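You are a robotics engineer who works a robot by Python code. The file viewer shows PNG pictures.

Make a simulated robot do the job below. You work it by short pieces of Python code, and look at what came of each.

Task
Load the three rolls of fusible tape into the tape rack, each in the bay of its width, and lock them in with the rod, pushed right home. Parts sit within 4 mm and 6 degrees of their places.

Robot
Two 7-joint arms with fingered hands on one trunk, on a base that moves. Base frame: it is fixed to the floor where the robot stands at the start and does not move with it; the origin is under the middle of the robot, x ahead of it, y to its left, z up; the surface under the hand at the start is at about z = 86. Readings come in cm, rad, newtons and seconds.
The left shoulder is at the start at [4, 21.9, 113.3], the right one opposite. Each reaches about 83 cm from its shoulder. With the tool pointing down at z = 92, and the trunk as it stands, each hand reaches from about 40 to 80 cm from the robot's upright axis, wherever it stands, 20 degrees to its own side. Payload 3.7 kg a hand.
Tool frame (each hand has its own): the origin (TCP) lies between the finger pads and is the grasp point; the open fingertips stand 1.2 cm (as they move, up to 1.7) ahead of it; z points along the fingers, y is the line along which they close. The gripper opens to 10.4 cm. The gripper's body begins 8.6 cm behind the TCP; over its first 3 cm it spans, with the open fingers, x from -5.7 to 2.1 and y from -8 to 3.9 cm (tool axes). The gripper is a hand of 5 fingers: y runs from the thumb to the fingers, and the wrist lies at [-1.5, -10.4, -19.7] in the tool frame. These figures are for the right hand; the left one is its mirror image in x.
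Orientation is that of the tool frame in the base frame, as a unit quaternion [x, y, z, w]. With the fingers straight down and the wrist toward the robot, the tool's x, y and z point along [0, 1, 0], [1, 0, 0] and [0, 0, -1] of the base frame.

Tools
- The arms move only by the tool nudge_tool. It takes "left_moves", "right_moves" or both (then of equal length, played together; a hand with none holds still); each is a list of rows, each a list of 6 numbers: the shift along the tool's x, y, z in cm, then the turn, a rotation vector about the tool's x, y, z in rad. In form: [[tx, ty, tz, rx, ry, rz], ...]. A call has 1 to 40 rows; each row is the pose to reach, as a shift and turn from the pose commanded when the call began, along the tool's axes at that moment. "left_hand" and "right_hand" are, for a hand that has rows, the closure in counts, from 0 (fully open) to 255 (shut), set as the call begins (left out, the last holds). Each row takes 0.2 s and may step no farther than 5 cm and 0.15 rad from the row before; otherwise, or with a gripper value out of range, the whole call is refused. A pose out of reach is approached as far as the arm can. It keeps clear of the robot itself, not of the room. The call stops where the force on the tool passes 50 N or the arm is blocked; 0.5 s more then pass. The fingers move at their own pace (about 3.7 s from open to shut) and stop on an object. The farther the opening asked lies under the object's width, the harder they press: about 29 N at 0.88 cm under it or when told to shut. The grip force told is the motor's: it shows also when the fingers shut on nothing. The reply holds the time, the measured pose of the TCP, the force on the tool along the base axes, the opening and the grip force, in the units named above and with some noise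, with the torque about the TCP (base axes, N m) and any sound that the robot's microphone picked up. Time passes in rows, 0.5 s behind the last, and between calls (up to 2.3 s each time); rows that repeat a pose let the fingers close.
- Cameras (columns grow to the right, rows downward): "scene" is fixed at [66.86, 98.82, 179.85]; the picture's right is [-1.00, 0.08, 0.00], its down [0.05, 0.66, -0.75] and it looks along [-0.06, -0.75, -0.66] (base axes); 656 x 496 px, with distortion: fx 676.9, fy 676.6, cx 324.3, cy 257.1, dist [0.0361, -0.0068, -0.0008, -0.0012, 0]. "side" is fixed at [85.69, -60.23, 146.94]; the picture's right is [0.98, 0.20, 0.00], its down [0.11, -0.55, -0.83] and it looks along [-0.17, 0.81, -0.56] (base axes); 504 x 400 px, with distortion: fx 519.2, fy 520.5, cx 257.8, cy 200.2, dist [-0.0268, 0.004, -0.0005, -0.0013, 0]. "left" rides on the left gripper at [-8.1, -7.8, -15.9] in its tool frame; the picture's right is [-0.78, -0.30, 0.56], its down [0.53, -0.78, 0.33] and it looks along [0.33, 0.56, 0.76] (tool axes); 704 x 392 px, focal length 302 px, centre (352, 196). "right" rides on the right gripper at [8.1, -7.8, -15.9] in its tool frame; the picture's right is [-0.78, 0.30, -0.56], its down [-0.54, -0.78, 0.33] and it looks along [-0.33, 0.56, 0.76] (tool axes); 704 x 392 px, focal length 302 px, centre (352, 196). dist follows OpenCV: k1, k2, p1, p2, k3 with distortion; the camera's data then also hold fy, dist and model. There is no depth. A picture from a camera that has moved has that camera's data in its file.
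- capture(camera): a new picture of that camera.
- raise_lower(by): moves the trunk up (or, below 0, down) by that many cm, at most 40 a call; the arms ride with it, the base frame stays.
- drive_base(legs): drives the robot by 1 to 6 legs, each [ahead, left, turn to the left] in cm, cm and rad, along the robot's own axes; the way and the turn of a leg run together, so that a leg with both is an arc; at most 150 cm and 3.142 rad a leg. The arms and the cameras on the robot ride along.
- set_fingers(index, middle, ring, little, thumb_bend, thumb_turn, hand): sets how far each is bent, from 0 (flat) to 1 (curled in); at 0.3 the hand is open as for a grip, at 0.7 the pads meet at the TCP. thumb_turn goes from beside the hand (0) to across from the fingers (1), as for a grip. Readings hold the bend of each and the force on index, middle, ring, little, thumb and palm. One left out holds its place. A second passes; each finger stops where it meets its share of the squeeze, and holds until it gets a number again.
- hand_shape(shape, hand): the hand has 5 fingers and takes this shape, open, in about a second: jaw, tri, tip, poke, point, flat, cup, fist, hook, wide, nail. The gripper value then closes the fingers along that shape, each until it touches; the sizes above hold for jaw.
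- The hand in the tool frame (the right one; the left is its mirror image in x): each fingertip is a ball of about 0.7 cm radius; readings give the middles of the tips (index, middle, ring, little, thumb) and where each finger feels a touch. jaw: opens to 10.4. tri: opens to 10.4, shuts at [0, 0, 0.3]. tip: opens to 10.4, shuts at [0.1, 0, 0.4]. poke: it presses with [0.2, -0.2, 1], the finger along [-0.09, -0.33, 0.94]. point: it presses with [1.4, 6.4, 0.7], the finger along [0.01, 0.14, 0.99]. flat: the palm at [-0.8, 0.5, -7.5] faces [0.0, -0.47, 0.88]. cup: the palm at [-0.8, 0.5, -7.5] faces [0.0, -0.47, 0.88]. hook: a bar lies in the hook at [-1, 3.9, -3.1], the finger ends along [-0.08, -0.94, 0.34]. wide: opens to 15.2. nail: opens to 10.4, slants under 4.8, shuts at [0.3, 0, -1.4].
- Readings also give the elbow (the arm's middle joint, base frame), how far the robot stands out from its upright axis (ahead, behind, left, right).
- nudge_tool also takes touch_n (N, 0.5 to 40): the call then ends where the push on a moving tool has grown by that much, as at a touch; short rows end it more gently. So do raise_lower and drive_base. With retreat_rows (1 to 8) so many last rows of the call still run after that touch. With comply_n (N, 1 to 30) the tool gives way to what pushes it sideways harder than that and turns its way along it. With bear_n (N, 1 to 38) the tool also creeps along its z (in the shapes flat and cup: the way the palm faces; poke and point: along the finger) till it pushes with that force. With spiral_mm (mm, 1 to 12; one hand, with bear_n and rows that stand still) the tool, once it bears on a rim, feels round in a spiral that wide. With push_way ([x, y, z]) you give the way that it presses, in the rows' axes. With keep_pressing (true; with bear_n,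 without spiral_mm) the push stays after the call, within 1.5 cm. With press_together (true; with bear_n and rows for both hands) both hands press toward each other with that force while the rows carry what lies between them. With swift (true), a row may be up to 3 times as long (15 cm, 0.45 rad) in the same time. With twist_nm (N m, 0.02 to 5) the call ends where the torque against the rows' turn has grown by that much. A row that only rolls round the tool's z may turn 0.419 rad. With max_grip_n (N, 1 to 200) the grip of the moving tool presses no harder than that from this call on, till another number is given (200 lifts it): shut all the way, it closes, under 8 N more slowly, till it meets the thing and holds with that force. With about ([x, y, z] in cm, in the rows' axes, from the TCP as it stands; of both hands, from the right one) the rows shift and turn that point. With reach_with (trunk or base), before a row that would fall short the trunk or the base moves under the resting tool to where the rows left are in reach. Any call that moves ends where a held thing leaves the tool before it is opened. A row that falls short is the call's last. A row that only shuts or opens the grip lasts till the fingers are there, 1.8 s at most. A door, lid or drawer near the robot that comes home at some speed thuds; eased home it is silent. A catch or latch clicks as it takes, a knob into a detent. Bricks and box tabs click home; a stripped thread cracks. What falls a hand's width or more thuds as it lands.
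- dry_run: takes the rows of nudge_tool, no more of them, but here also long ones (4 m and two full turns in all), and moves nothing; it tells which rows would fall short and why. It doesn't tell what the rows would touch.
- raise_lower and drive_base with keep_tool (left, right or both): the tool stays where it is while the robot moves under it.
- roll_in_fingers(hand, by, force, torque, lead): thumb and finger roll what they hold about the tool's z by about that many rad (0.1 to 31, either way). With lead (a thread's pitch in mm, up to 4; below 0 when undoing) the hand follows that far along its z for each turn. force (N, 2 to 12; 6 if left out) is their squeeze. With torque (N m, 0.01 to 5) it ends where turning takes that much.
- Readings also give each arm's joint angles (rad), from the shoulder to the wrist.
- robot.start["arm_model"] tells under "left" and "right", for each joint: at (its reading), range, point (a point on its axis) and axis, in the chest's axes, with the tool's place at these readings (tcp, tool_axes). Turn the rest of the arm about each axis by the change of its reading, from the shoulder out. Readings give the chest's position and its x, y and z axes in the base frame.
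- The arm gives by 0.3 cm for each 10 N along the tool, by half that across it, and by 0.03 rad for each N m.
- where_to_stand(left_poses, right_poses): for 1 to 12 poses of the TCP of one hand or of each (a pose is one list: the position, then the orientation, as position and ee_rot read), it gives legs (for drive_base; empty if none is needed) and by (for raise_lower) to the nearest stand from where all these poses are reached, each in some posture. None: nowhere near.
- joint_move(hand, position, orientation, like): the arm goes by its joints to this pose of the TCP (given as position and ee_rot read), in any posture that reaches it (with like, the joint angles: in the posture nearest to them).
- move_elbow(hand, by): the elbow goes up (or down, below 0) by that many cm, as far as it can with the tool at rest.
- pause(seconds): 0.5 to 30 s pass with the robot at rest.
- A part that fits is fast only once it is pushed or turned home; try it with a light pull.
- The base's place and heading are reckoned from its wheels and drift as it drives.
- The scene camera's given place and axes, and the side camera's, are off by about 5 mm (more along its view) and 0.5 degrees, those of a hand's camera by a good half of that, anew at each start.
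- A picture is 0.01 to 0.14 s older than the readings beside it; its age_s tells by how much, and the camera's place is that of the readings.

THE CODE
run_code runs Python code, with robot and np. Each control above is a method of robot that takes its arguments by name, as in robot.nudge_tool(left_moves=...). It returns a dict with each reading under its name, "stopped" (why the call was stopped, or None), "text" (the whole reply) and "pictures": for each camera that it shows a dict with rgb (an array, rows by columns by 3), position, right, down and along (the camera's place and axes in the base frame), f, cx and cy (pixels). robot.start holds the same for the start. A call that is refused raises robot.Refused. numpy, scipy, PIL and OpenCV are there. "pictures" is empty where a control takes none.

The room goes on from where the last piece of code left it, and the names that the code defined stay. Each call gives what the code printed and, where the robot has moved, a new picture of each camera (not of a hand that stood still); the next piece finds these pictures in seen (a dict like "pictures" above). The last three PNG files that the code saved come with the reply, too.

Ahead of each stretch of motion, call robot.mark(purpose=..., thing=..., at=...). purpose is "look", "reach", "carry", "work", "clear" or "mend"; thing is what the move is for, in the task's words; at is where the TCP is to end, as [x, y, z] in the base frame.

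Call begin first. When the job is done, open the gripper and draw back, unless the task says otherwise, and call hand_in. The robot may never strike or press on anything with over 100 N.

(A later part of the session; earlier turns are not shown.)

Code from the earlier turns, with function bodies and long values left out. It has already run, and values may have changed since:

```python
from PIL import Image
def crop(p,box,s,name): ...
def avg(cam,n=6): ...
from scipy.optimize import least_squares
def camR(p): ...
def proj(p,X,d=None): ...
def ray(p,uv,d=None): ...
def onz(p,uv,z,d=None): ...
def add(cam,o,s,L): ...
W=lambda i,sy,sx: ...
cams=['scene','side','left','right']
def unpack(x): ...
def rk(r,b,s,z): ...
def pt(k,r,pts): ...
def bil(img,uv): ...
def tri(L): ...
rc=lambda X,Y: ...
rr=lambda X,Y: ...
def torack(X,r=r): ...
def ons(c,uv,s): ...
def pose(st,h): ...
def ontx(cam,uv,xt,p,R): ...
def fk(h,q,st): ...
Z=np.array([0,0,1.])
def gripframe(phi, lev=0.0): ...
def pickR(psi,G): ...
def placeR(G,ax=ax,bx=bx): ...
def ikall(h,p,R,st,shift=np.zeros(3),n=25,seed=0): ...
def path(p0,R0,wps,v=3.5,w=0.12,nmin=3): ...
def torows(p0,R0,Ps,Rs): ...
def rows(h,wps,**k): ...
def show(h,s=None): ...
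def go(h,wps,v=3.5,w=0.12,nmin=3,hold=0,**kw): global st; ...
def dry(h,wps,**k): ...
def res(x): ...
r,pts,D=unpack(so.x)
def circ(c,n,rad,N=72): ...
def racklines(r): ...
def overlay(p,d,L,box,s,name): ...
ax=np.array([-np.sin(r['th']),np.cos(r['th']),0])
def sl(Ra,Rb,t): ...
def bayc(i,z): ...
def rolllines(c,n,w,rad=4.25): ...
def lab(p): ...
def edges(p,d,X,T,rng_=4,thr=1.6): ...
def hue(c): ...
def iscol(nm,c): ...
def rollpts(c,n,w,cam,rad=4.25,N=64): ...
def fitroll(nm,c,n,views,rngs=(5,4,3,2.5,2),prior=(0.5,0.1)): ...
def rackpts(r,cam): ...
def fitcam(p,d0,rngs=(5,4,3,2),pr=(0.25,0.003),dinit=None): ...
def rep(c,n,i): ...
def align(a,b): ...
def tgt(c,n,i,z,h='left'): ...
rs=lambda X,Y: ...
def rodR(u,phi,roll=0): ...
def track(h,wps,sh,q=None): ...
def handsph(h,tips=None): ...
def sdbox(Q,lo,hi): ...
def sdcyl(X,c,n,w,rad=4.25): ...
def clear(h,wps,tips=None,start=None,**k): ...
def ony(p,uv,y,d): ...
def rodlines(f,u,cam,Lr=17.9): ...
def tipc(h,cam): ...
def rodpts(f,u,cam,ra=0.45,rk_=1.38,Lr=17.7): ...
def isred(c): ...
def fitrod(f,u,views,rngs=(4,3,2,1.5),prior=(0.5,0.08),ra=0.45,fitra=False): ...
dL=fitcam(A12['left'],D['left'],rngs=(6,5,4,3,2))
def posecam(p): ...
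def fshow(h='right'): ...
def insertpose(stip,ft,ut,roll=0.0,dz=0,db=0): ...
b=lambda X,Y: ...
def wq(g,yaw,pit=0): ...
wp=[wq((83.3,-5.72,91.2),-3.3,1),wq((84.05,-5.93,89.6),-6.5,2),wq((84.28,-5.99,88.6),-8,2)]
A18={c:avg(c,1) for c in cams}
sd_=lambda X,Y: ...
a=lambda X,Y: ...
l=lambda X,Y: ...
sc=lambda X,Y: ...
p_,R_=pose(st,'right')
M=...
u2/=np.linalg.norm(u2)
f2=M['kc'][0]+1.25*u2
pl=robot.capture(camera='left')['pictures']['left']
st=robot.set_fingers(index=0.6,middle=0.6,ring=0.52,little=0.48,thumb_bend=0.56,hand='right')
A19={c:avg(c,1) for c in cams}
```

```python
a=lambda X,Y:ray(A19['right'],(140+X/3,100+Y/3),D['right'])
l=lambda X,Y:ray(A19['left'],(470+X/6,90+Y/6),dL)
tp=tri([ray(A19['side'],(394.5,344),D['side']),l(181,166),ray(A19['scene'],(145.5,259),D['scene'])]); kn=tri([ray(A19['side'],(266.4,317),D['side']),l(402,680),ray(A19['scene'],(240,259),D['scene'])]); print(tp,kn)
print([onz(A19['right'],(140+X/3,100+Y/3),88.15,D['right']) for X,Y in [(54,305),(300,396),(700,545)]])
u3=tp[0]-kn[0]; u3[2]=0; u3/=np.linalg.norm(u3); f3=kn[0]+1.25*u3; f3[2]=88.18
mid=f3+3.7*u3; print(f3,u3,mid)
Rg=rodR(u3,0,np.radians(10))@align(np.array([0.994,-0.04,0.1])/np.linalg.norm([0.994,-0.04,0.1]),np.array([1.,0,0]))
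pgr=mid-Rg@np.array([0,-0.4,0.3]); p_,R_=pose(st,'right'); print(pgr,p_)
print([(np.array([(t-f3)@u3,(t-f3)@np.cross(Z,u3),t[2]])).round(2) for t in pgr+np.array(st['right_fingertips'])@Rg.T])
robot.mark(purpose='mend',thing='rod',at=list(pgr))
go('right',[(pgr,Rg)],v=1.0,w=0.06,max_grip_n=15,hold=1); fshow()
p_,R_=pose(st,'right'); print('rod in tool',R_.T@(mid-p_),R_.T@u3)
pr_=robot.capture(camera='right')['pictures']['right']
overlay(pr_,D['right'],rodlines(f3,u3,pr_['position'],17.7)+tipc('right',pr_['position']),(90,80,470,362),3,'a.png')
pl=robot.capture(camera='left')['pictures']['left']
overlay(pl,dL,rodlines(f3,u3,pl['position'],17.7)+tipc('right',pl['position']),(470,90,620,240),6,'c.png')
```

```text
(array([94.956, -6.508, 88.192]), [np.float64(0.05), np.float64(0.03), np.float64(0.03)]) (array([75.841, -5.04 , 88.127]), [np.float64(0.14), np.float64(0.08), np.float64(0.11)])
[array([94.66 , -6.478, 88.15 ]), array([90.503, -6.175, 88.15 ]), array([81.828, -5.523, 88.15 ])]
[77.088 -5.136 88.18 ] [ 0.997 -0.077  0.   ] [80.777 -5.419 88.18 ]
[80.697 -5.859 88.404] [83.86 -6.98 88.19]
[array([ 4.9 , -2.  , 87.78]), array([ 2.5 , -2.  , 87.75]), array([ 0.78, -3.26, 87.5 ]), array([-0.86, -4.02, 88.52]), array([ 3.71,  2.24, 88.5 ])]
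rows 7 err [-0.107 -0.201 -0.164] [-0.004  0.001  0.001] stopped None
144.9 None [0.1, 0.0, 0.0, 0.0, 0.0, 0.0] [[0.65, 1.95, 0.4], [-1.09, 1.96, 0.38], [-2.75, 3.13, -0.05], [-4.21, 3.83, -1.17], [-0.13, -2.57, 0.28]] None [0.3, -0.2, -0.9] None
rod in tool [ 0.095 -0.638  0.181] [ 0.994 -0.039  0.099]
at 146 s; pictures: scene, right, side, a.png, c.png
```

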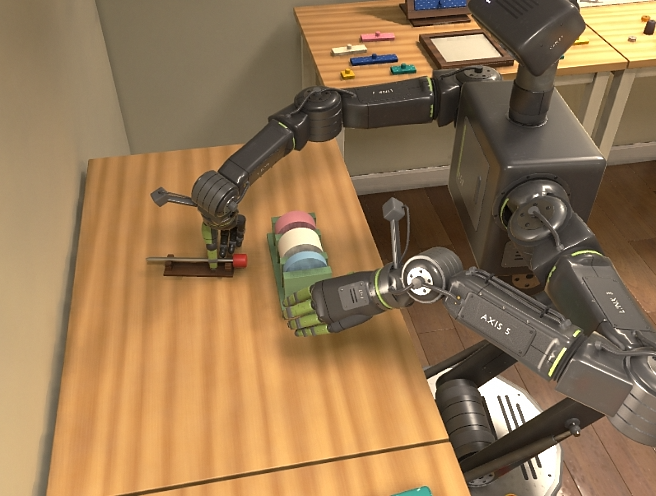

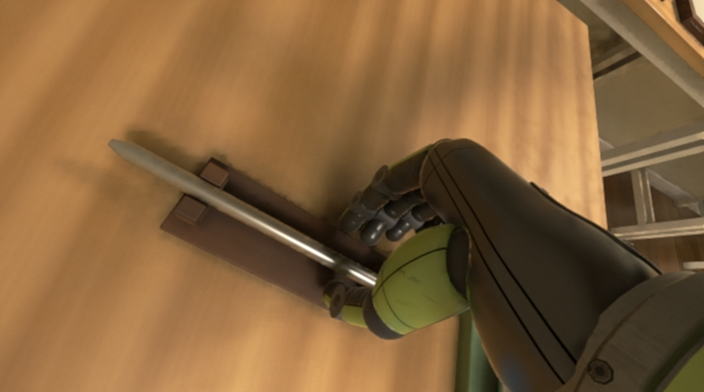

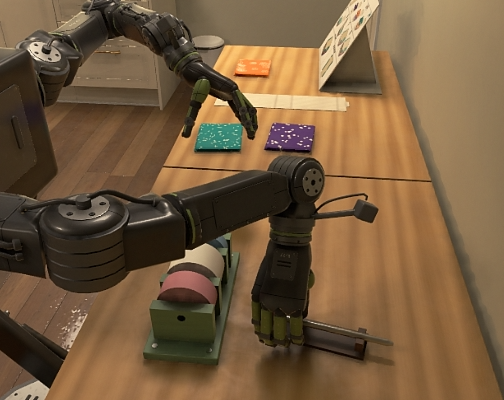

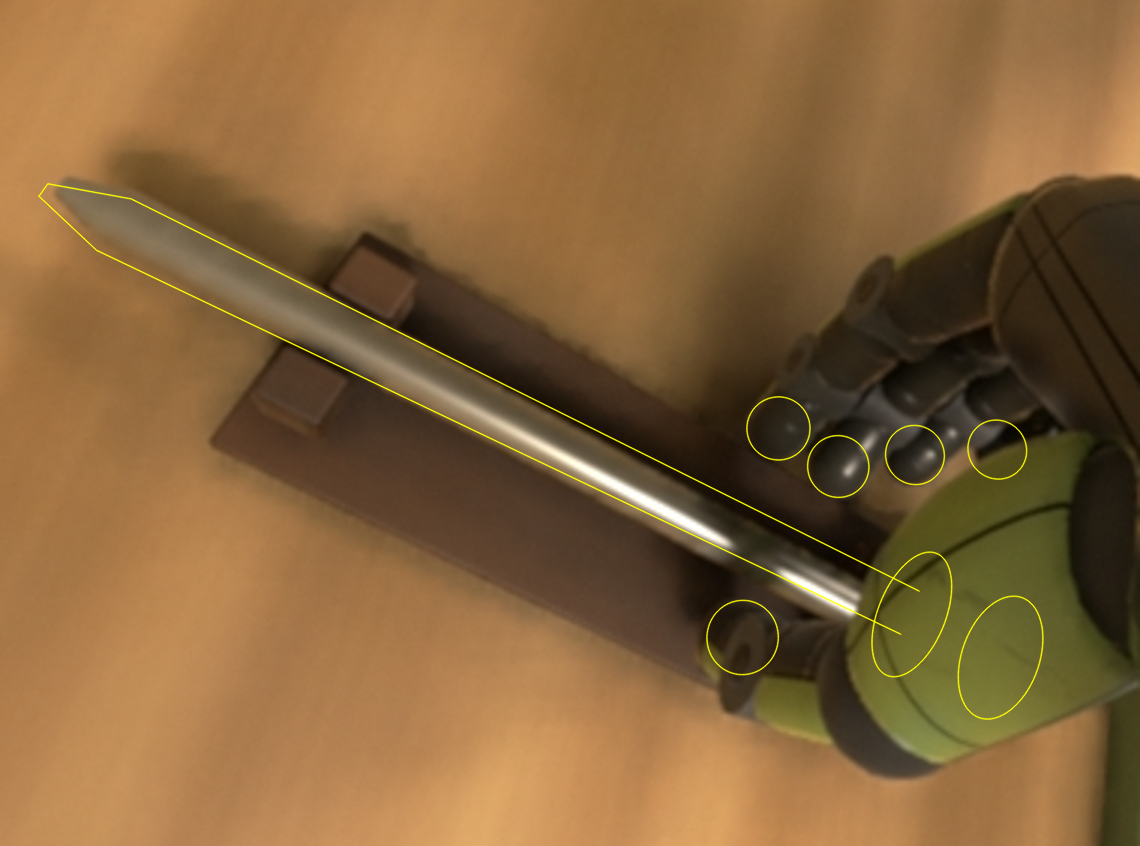

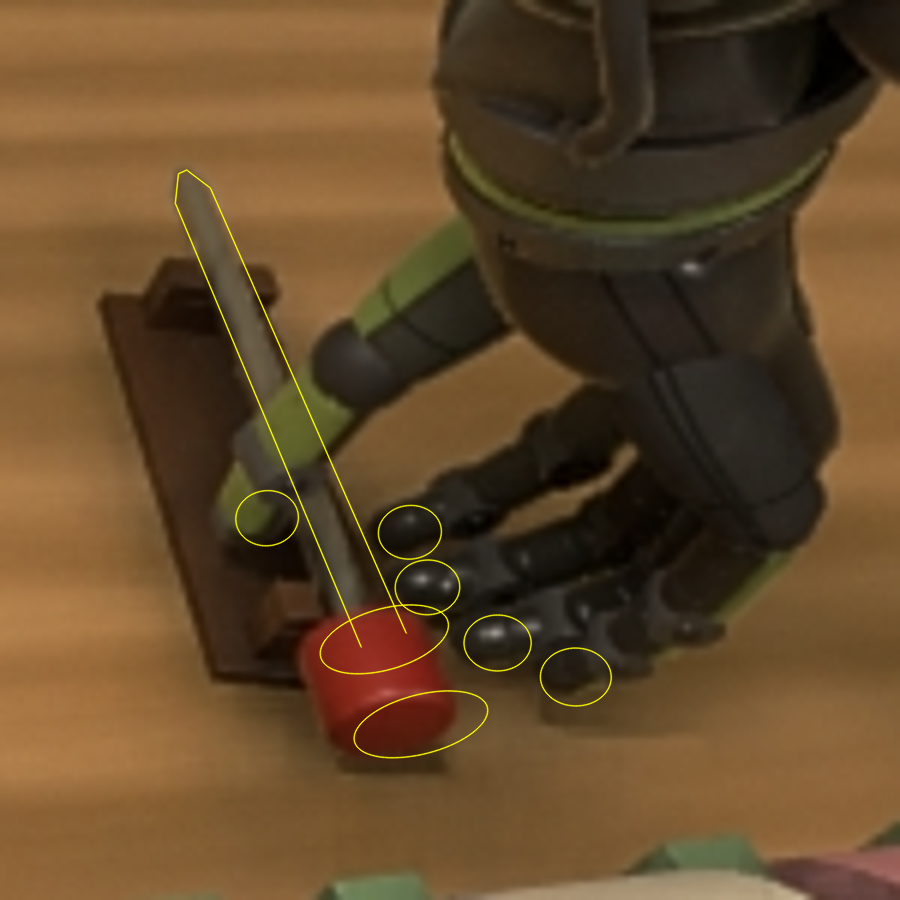

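```python
st=robot.set_fingers(index=0.76,middle=0.8,thumb_bend=0.72,hand='right'); fshow(); print(st['right_bend'])
q1=robot.capture(camera='right')['pictures']['right']
st=robot.pause(seconds=1.5); fshow(); print(st['right_bend'])
q2=robot.capture(camera='right')['pictures']['right']
overlay(q1,D['right'],rodlines(f3,u3,q1['position'],17.7),(90,80,470,362),3,'a.png')
overlay(q2,D['right'],rodlines(f3,u3,q1['position'],17.7)+tipc('right',q1['position']),(90,80,470,362),3,'b.png')
pl=robot.capture(camera='left')['pictures']['left']; crop(pl,(470,90,620,240),6,'c.png')
```

```text
149.1 None [5.7, 5.3, 0.0, 0.1, 10.5, 0.0] [[0.65, 0.72, 0.22], [-1.06, 0.82, 0.05], [-2.75, 3.13, -0.05], [-4.21, 3.83, -1.17], [-0.11, -1.14, 0.38]] [[0.64, 0.25, 0.17], [-0.98, 0.32, -0.11], None, None, [0.0, -0.69, 0.06]] [-0.2, -0.8, 0.1] [-0.05, 0.26, 0.28]
[0.71, 0.71, 0.52, 0.48, 0.69, 1.0]
150.9 None [6.1, 5.8, 0.1, 0.0, 11.1, 0.1] [[0.7, 0.75, 0.06], [-0.93, 0.77, -0.09], [-2.75, 3.13, -0.05], [-4.21, 3.83, -1.17], [-0.11, -1.14, 0.38]] [[0.61, 0.3, 0.08], [-0.98, 0.36, -0.11], None, None, [-0.1, -0.7, 0.09]] [0.1, -0.2, -1.0] [0.11, 0.0, -0.04]
[0.71, 0.71, 0.52, 0.48, 0.69, 1.0]
at 152 s; pictures: scene, right, side, a.png, b.png, c.png
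```

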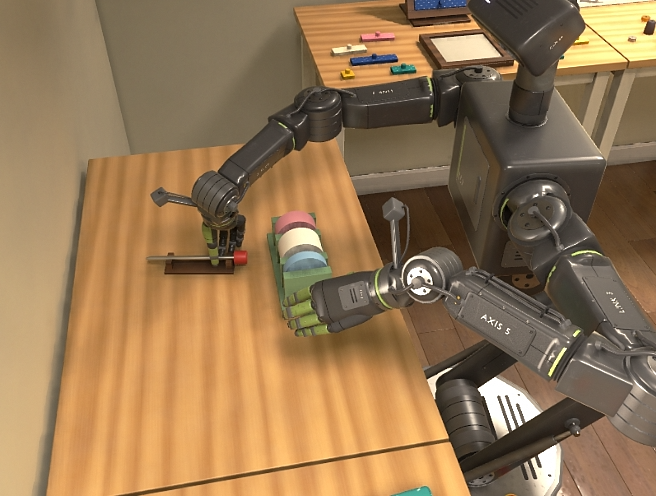

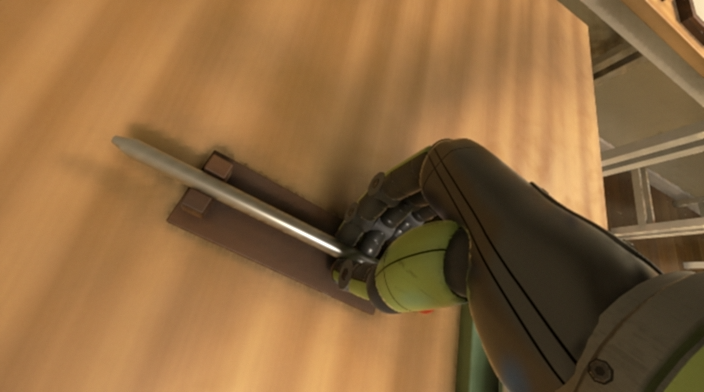

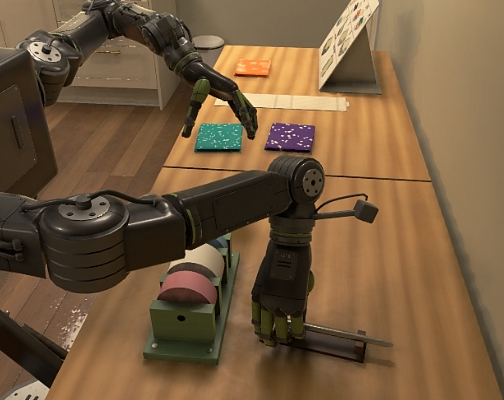

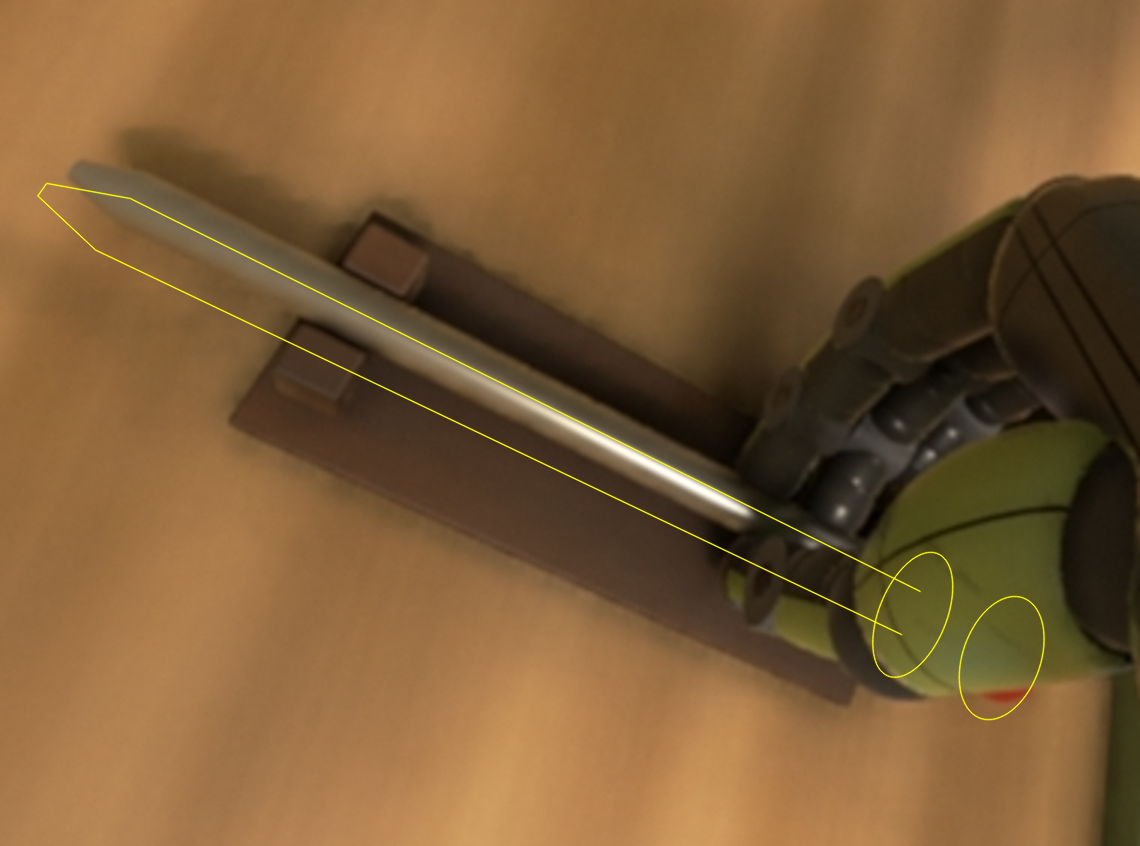

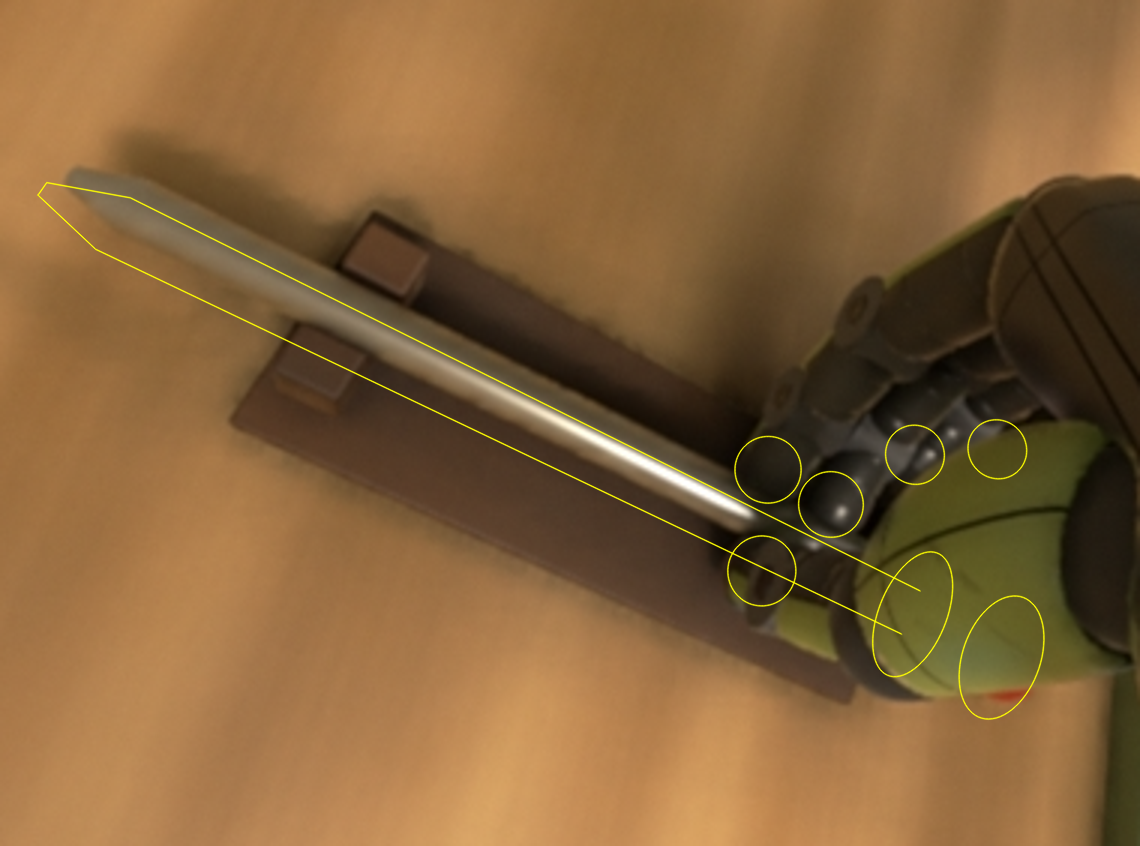

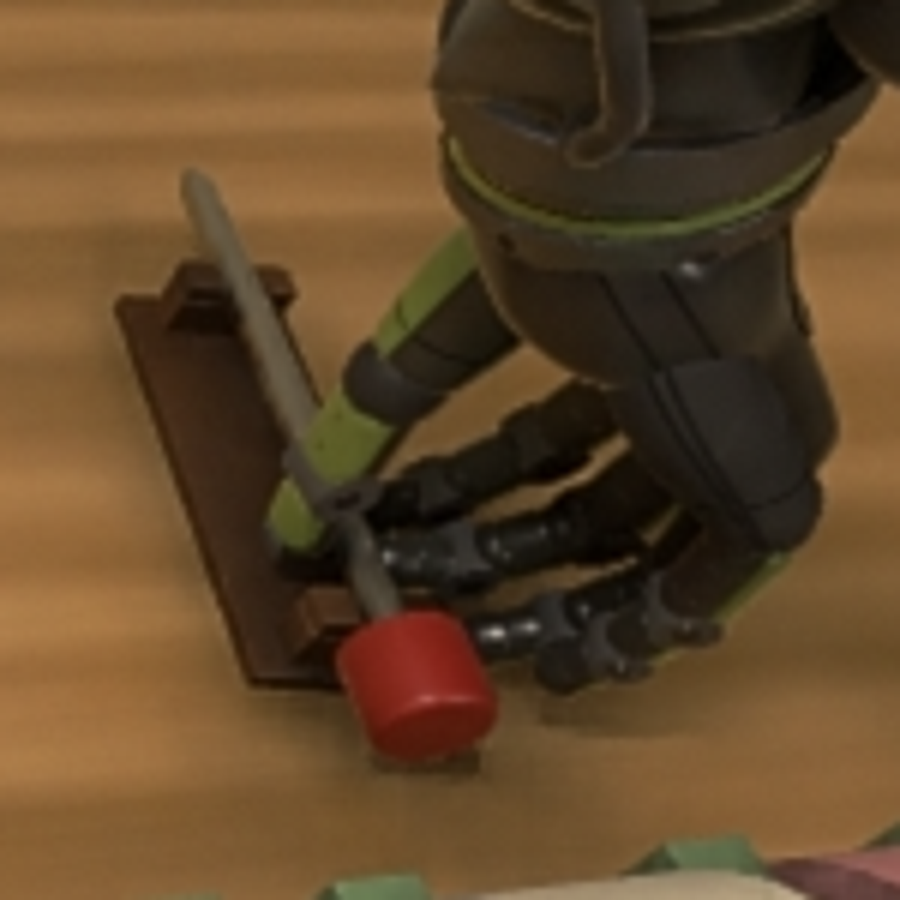

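```python
p_,R_=pose(st,'right')
robot.mark(purpose='carry',thing='rod',at=list(rk(r,0,-15.5,92.3)))
go('right',[(p_+2.5*Z,R_)],v=1.0); fshow()
q3=robot.capture(camera='right')['pictures']['right']
Image.fromarray(np.hstack([q2['rgb'][80:362,90:470],q3['rgb'][80:362,90:470]])).resize((1520,564),Image.BICUBIC).save('a.png')
```

```text
rows 5 err [-0.06  0.01  0.16] [0. 0. 0.] stopped None
153.9 None [6.0, 5.9, 0.0, 0.0, 11.1, 0.1] [[0.7, 0.75, 0.06], [-0.93, 0.77, -0.09], [-2.75, 3.13, -0.05], [-4.21, 3.83, -1.17], [-0.11, -1.14, 0.38]] [[0.61, 0.23, 0.09], [-1.0, 0.24, -0.15], None, None, [-0.09, -0.66, 0.13]] [-0.3, 0.2, -0.9] None
at 154 s; pictures: scene, right, side, a.png
```

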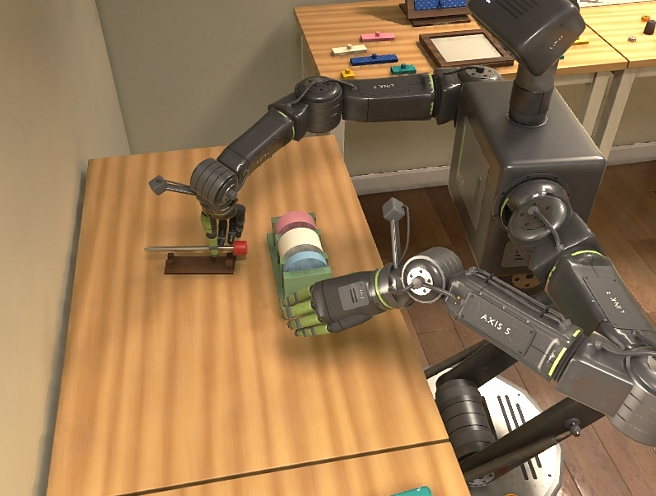

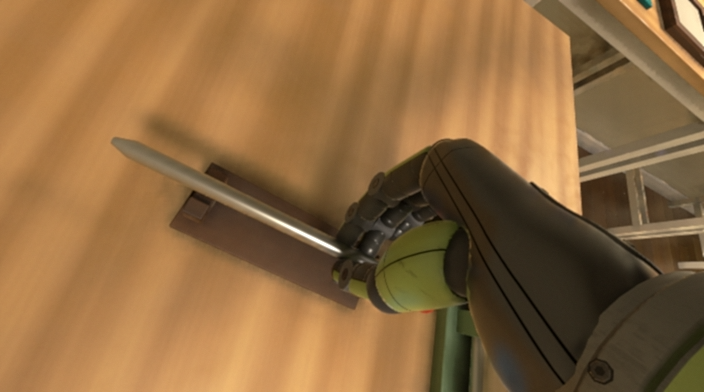

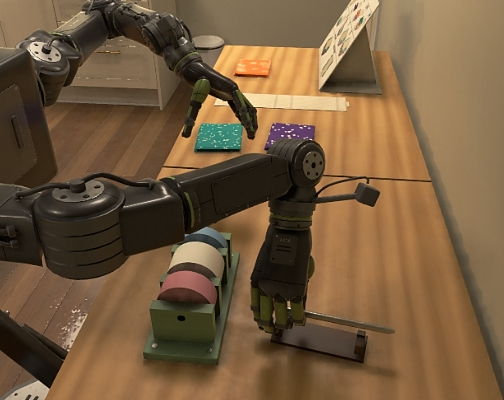

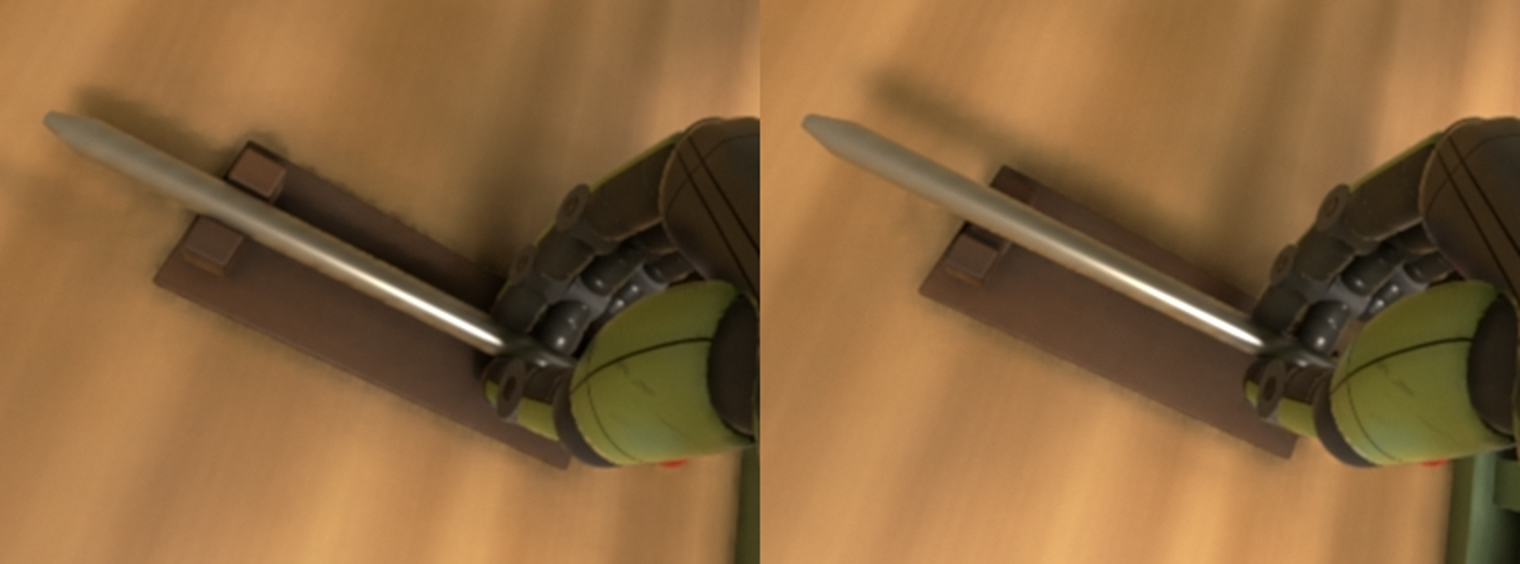

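```python
p_,R_=pose(st,'right')
tp=tri([ray(seen['side'],(395.5,332),D['side']),ray(seen['scene'],(144.3,249.8),D['scene'])]); print(tp)
tpt=R_.T@(tp[0]-p_); g0=np.array([0,-0.2,0.08]); ut=(tpt-g0)/np.linalg.norm(tpt-g0); LR=17.8; ft=tpt-LR*ut; print(ft,ut,tpt)
print(proj(seen['right'],tp[0],D['right']))
pe,Re=insertpose(-1.2,ft,ut); print(pe)
wp=[(np.array([79.5,-11,94.]),sl(R_,Re,0.1)),(np.array([76,-20,94.5]),sl(R_,Re,0.42)),(np.array([70,-27,93.3]),sl(R_,Re,0.8)),(pe,Re)]
mn=[]
for p,R in zip(*path(p_,R_,wp,v=2.2,w=0.09)):
    X=p+(ft+np.outer(np.linspace(-2.5,LR,20),ut))@R.T; Q=np.array([torack(x,r) for x in X]); mn.append(round(sdbox(Q,[-4.5,0,80],[4.5,18.5,96.2]).min(),1))
print(mn)
if min(mn)>1.0 and abs(ut[2]-0.1)<0.06 and abs(ut[1]+0.045)<0.05:
    robot.mark(purpose='carry',thing='rod',at=list(pe))
    go('right',wp,v=2.2,w=0.09,hold=1); fshow()
    pl=robot.capture(camera='left')['pictures']['left']; crop(pl,(560,170,704,330),6,'c.png')
```

```text
(array([94.733, -6.507, 90.642]), [np.float64(0.05), np.float64(0.05)])
[-3.58   0.041 -0.332] [ 0.991 -0.067  0.114] [14.063 -1.148  1.699]
[[102.533 140.798]]
[ 66.409 -26.821  92.214]
[np.float64(5.7), np.float64(5.3), np.float64(4.7), np.float64(4.4), np.float64(5.1), np.float64(6.4), np.float64(8.1), np.float64(9.5), np.float64(10.5), np.float64(11.2), np.float64(11.5), np.float64(11.4), np.float64(10.9), np.float64(10.0), np.float64(8.7), np.float64(6.9), np.float64(4.9), np.float64(3.0), np.float64(1.7), np.float64(1.4), np.float64(1.3), np.float64(1.2)]
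rows 23 err [-0.019 -0.009 -0.264] [ 0.003 -0.001 -0.003] stopped None
160.2 None [6.0, 5.9, 0.0, 0.0, 11.2, 0.0] [[0.53, 0.7, 0.12], [-0.93, 0.77, -0.09], [-2.75, 3.13, -0.05], [-4.21, 3.83, -1.17], [-0.11, -1.14, 0.38]] [[0.59, 0.24, 0.05], [-1.07, 0.32, -0.08], None, None, [-0.14, -0.63, 0.13]] [0.8, 0.1, -0.9] None
at 161 s; pictures: scene, right, side, c.png
```

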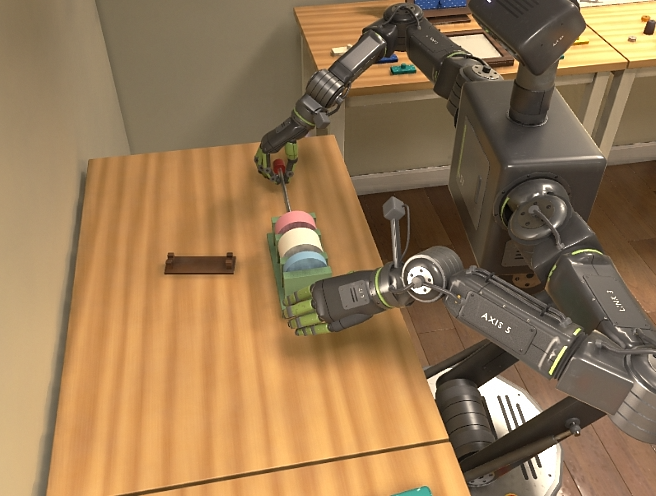

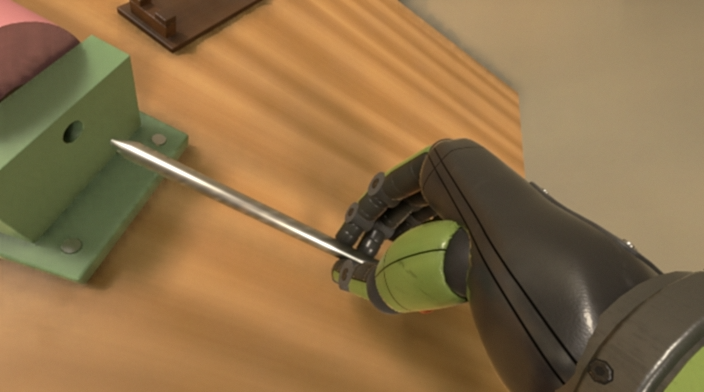

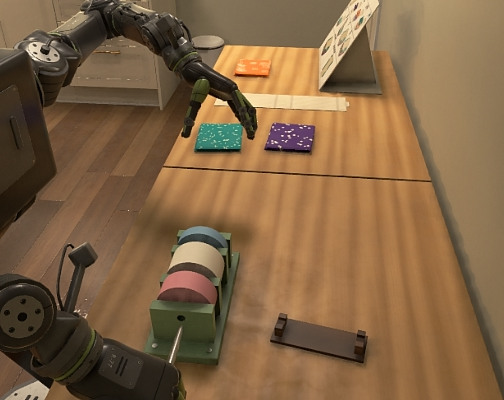

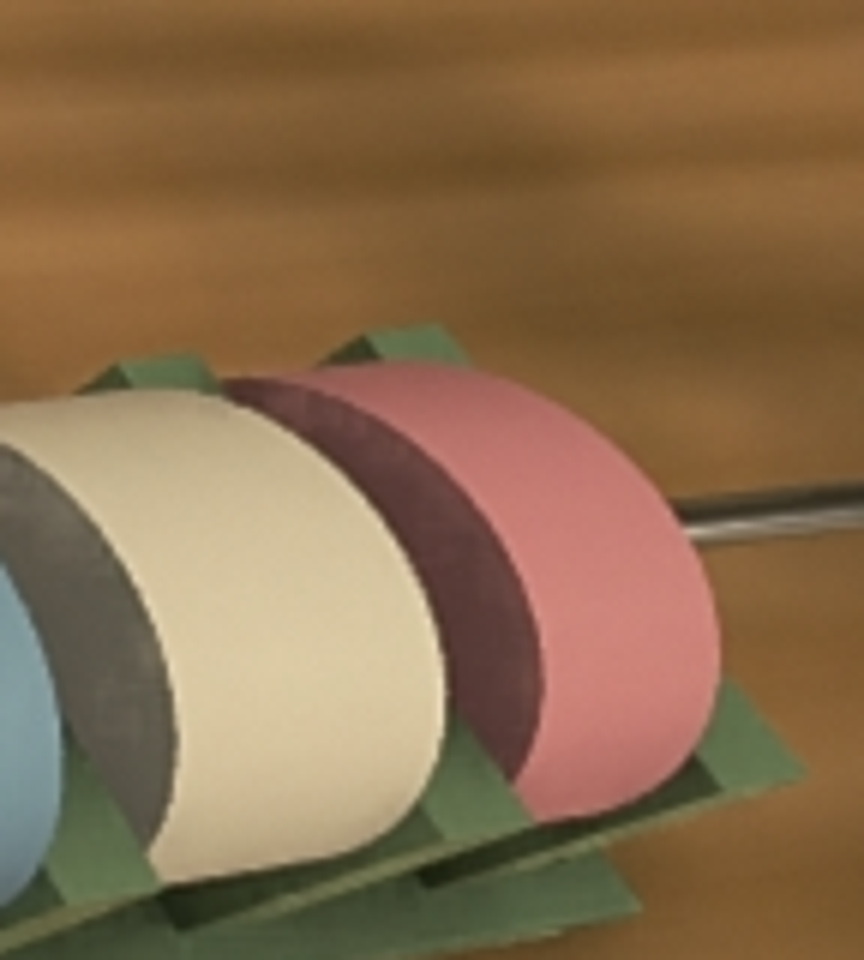

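```python
A20=dict(seen); A20['left']=pl
crop(A20['right'],(0,20,370,300),4,'a.png'); crop(A20['side'],(135,285,235,375),11,'b.png'); crop(A20['scene'],(250,140,330,240),11,'c.png')
```

```text
at 161 s; pictures: a.png, b.png, c.png
```

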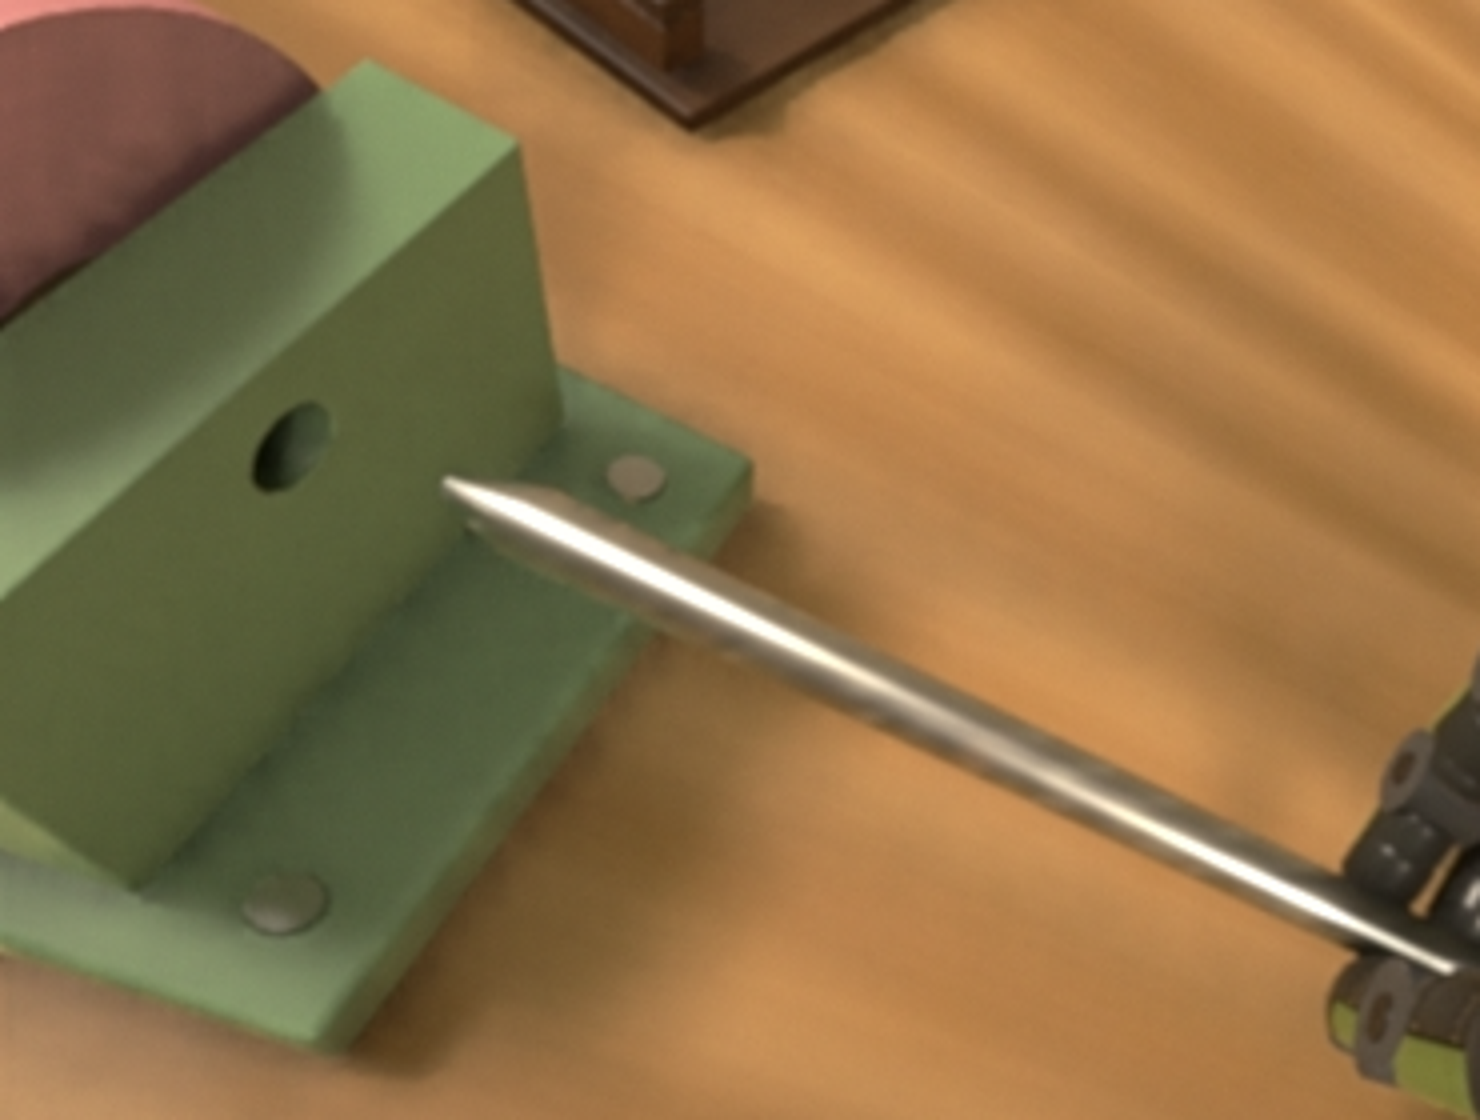

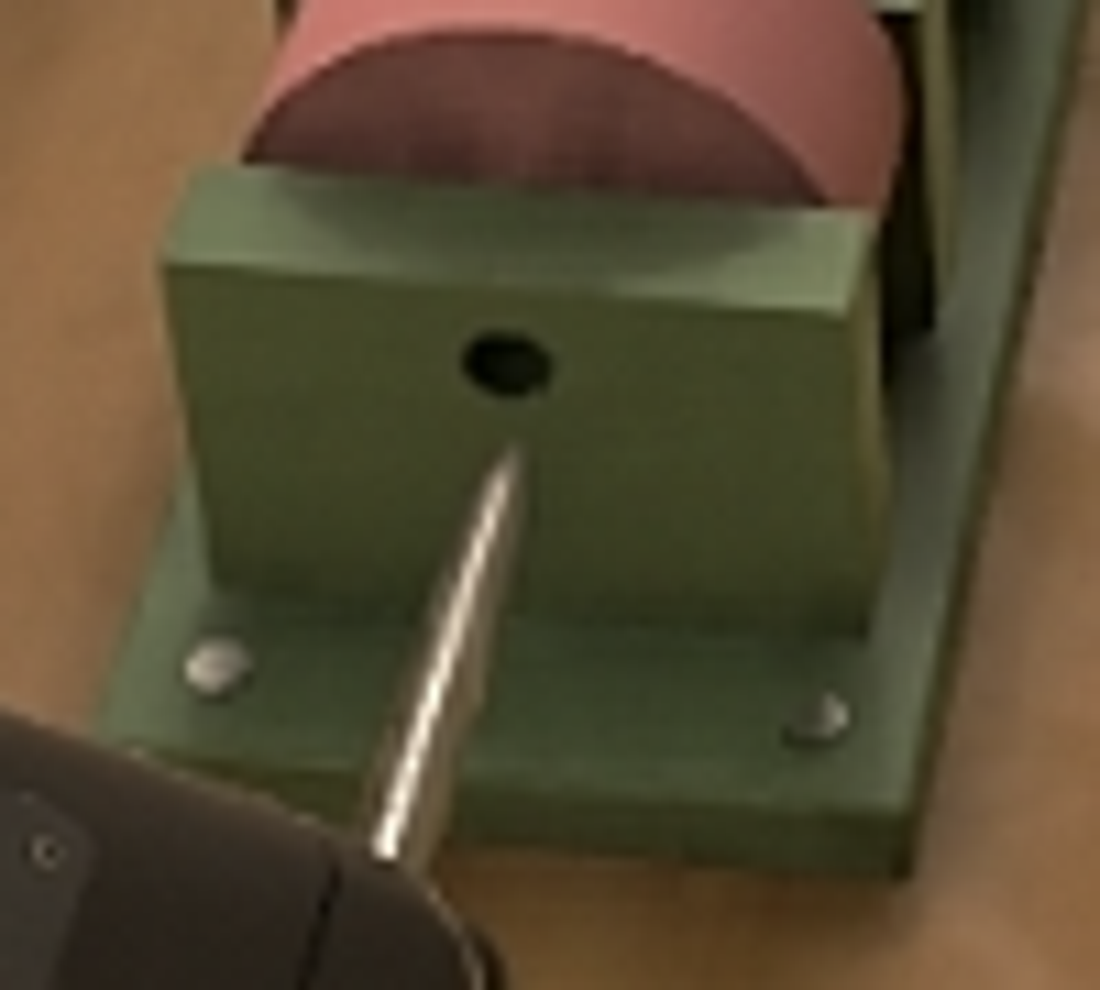

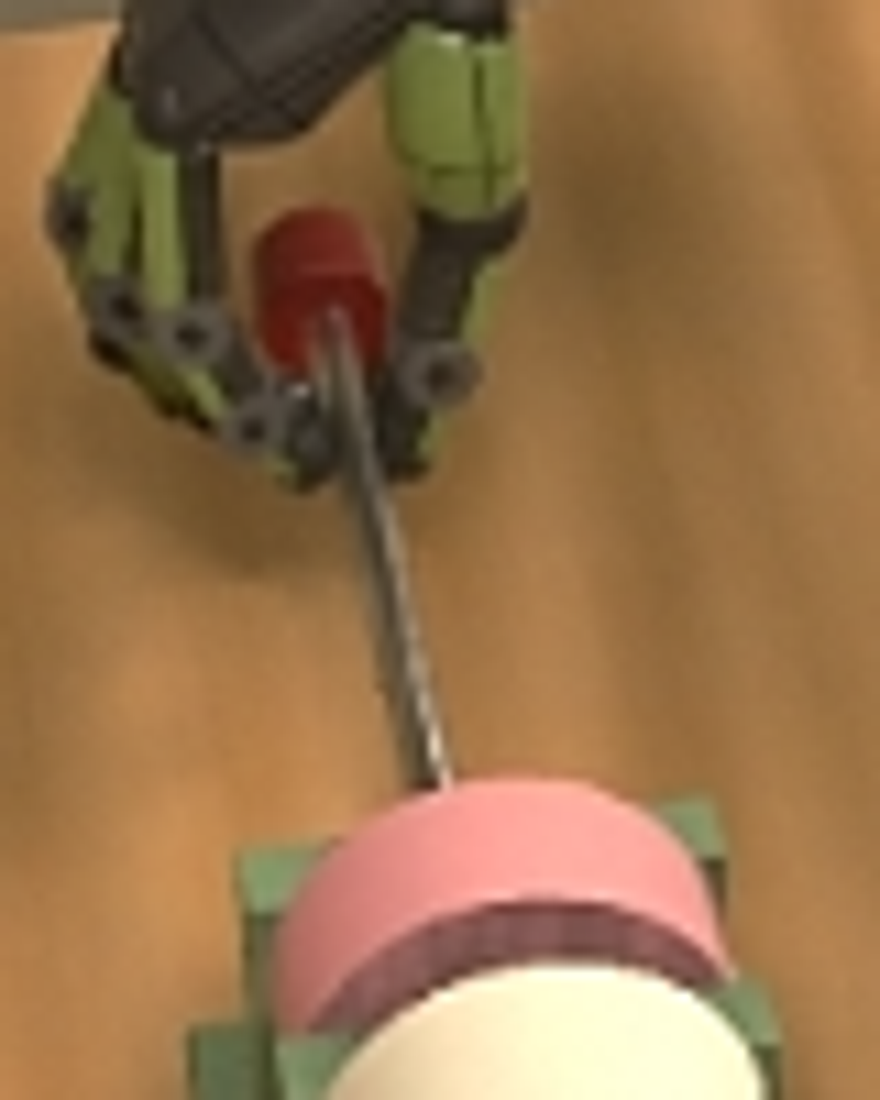

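```python
pr_=A20['right']
Xs=np.array([pt(W(0,1,1),r,pts),pt(W(0,0,1),r,pts),pt(('H',0,0),r,pts),pt(('B',1,0,1),r,pts),pt(('B',1,0,-1),r,pts),pts['s01'],pts['s0m'],rk(r,-r['hw'],0,r['zb'][1])])
uv=np.array([(367,59),(520,140),(292,446),(753,463),(315,1047),(636,478),(284,902),(136,890)])/4+[0,20]
wt=np.array([1,1,2,1,0.7,1,1,0.7])[:,None]
s=least_squares(lambda d:np.r_[((proj(pr_,Xs,d)-uv)*wt).ravel()/0.7,(d-D['right'])[:3]/0.3,(d-D['right'])[3:]/0.005],D['right'].copy()); dR=s.x
print((proj(pr_,Xs,dR)-uv).T,camR(pr_).T@(dR-D['right'])[:3],(dR-D['right'])[3:])
print('side hole',proj(A20['side'],pt(('H',0,0),r,pts),D['side']),135+507/11,285+365/11)
def fitline(Ls,s0=-1.5,s1=-15.5):
    def f(x):
        A=rk(r,x[0],s0,r['zh']+x[1]);B=rk(r,x[2],s1,r['zh']+x[3]); e=[]
        for p,d,Q,sg in Ls:
            a,b=proj(p,[A,B],d); t=(b-a)/np.linalg.norm(b-a); e+=list((np.array(Q)-a)@np.array([-t[1],t[0]])/sg)
        return np.array(e)
    s=least_squares(f,np.zeros(4)); print('tip db,dz %.2f %.2f  grip db,dz %.2f %.2f'%tuple(s.x),s.fun.round(1),np.sqrt(np.diag(np.linalg.pinv(s.jac.T@s.jac)))); return s.x
Ls=[(pr_,dR,np.array([(446,487),(540,527),(884,690),(1287,885)])/4+[0,20],0.8),
(A20['side'],D['side'],np.array([(517,442),(466,600),(406,820)])/11+[135,285],0.4),
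(A20['scene'],D['scene'],np.array([(335,335),(390,600),(430,770)])/11+[250,140],0.4),
(A20['left'],dL,np.array([(700,520),(860,507)])/6+[560,170],1.2)]
x=fitline(Ls); fitline(Ls[:2]); fitline([Ls[0],Ls[2]])
tp=tri([ray(pr_,(446/4,20+487/4),dR),ray(A20['side'],(135+517/11,285+442/11),D['side'])]); print(torack(tp[0],r),tp[1])
p_,R_=pose(st,'right'); print('grip by readings',torack(p_+R_@g0,r),torack(posecam(pr_)[0]+R_@g0,r),r['zh'])
```

```text
[[ 1.557 -0.494 -0.285  0.287  0.298 -0.952 -0.453  1.879]
 [ 0.804 -0.076 -0.337 -0.774 -0.742  0.154  0.526  1.995]] [ 0.143  0.145 -0.125] [ 0.002 -0.001  0.002]
side hole [[181.553 317.886]] 181.0909090909091 318.1818181818182
tip db,dz 0.37 -0.03  grip db,dz 0.17 -0.35 [ 0.9 -0.5 -0.6  0.3  0.1  0.8 -0.8  0.6 -0.5 -0.2 -0.5  0.3] [0.026 0.07  0.046 0.138]
tip db,dz 0.35 0.01  grip db,dz 0.24 -0.50 [ 0.8 -0.5 -0.6  0.4 -0.4  0.7 -0.3] [0.032 0.081 0.097 0.231]
tip db,dz 0.40 -0.12  grip db,dz 0.15 -0.31 [ 0.8 -0.5 -0.6  0.4  0.2 -0.4  0.3] [0.069 0.166 0.052 0.153]
[ 0.354 -1.437 92.155] [np.float64(0.06), np.float64(0.06)]
grip by readings [ -0.02  -15.394  91.871] [ -0.038 -15.346  91.864] 92.13561125684994
at 161 s; pictures: none, as the robot has not moved
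```

```python
A_=rk(r,0.37,-1.44,r['zh']-0.02); B_=rk(r,0.16,-15.5,r['zh']-0.35); uw=(A_-B_)/np.linalg.norm(A_-B_)
ut=R_.T@uw; ft=R_.T@(A_-LR*uw-p_)
Q=align(uw,ax); Ri=Q@R_
ip=lambda s:(rk(r,0,s,r['zh']-0.02)-Ri@(ft+LR*ut),Ri)
robot.mark(purpose='work',thing='rod',at=list(ip(11.6)[0]))
go('right',[ip(-0.8),ip(11.6)],v=0.45,w=0.015,touch_n=4); fshow()
p_,R_=pose(st,'right'); print(torack(p_+R_@(ft+LR*ut),r))
```

```text
rows 32 err [0.047 0.229 0.122] [-0.003 -0.     0.002] stopped None
167.8 None [5.7, 5.9, 0.1, 0.0, 11.3, 0.0] [[0.53, 0.7, 0.12], [-0.93, 0.77, -0.09], [-2.75, 3.13, -0.05], [-4.21, 3.83, -1.17], [-0.11, -1.14, 0.38]] [[0.61, 0.2, 0.12], [-1.04, 0.28, -0.15], None, None, [-0.11, -0.74, 0.13]] [-0.1, -0.4, -1.8] None
[ 0.042 11.822 92.189]
at 168 s; pictures: scene, right, side
```

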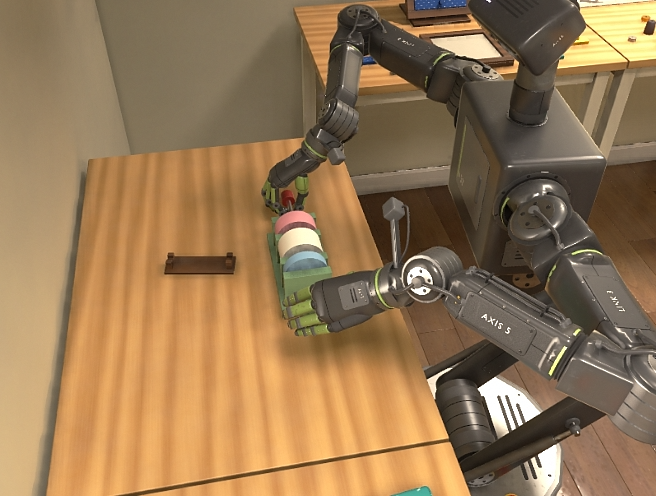

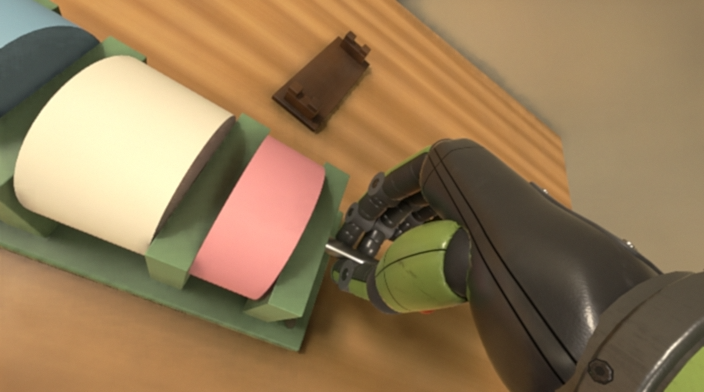

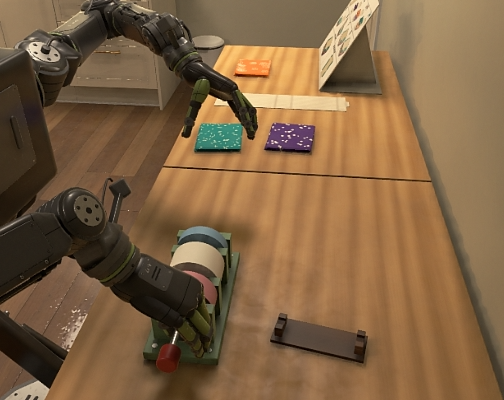

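```python
p_,R_=pose(st,'right')
fw=p_+R_@ft; uw=R_@ut; print(torack(fw,r))
Rk=rodR(ax,np.radians(14),0)
kp=fw-1.9*uw-0.4*Z
pk=kp-Rk@np.array([0,-0.1,0.3])
robot.mark(purpose='reach',thing='knob of the rod',at=list(pk))
R1=[[0,0,0,0,0,0]]+rows('right',[(pk,Rk)],v=1.0,w=0.05)
st=robot.nudge_tool(right_moves=R1,right_hand=135,max_grip_n=18); fshow()
p_,R_=pose(st,'right'); print(p_-pk,R_.T@(kp-p_))
A21={c:avg(c,2) for c in ['right','side','scene']}
for k,d,box,s_,nm in [('right',dR,(270,140,490,352),5,'a.png'),('side',D['side'],(120,290,230,400),9,'b.png'),('scene',D['scene'],(245,150,325,240),11,'c.png')]:
    overlay(A21[k],d,rodlines(fw-0.37*Z,uw,A21[k]['position'],17.7)[:2],box,s_,nm)
```

```text
[ 0.078 -5.978 92.251]
171.6 None [0.1, 0.0, 0.1, 0.0, 0.0, 0.0] [[0.59, 3.2, 0.39], [-1.14, 3.11, 0.49], [-2.73, 3.22, 0.09], [-4.3, 3.4, -1.15], [-0.02, -3.26, 0.2]] None [-0.1, 0.1, 0.4] None
[-0.086 -0.267 -0.058] [0.263 0.013 0.305]
at 173 s; pictures: scene, right, side, a.png, b.png, c.png
```

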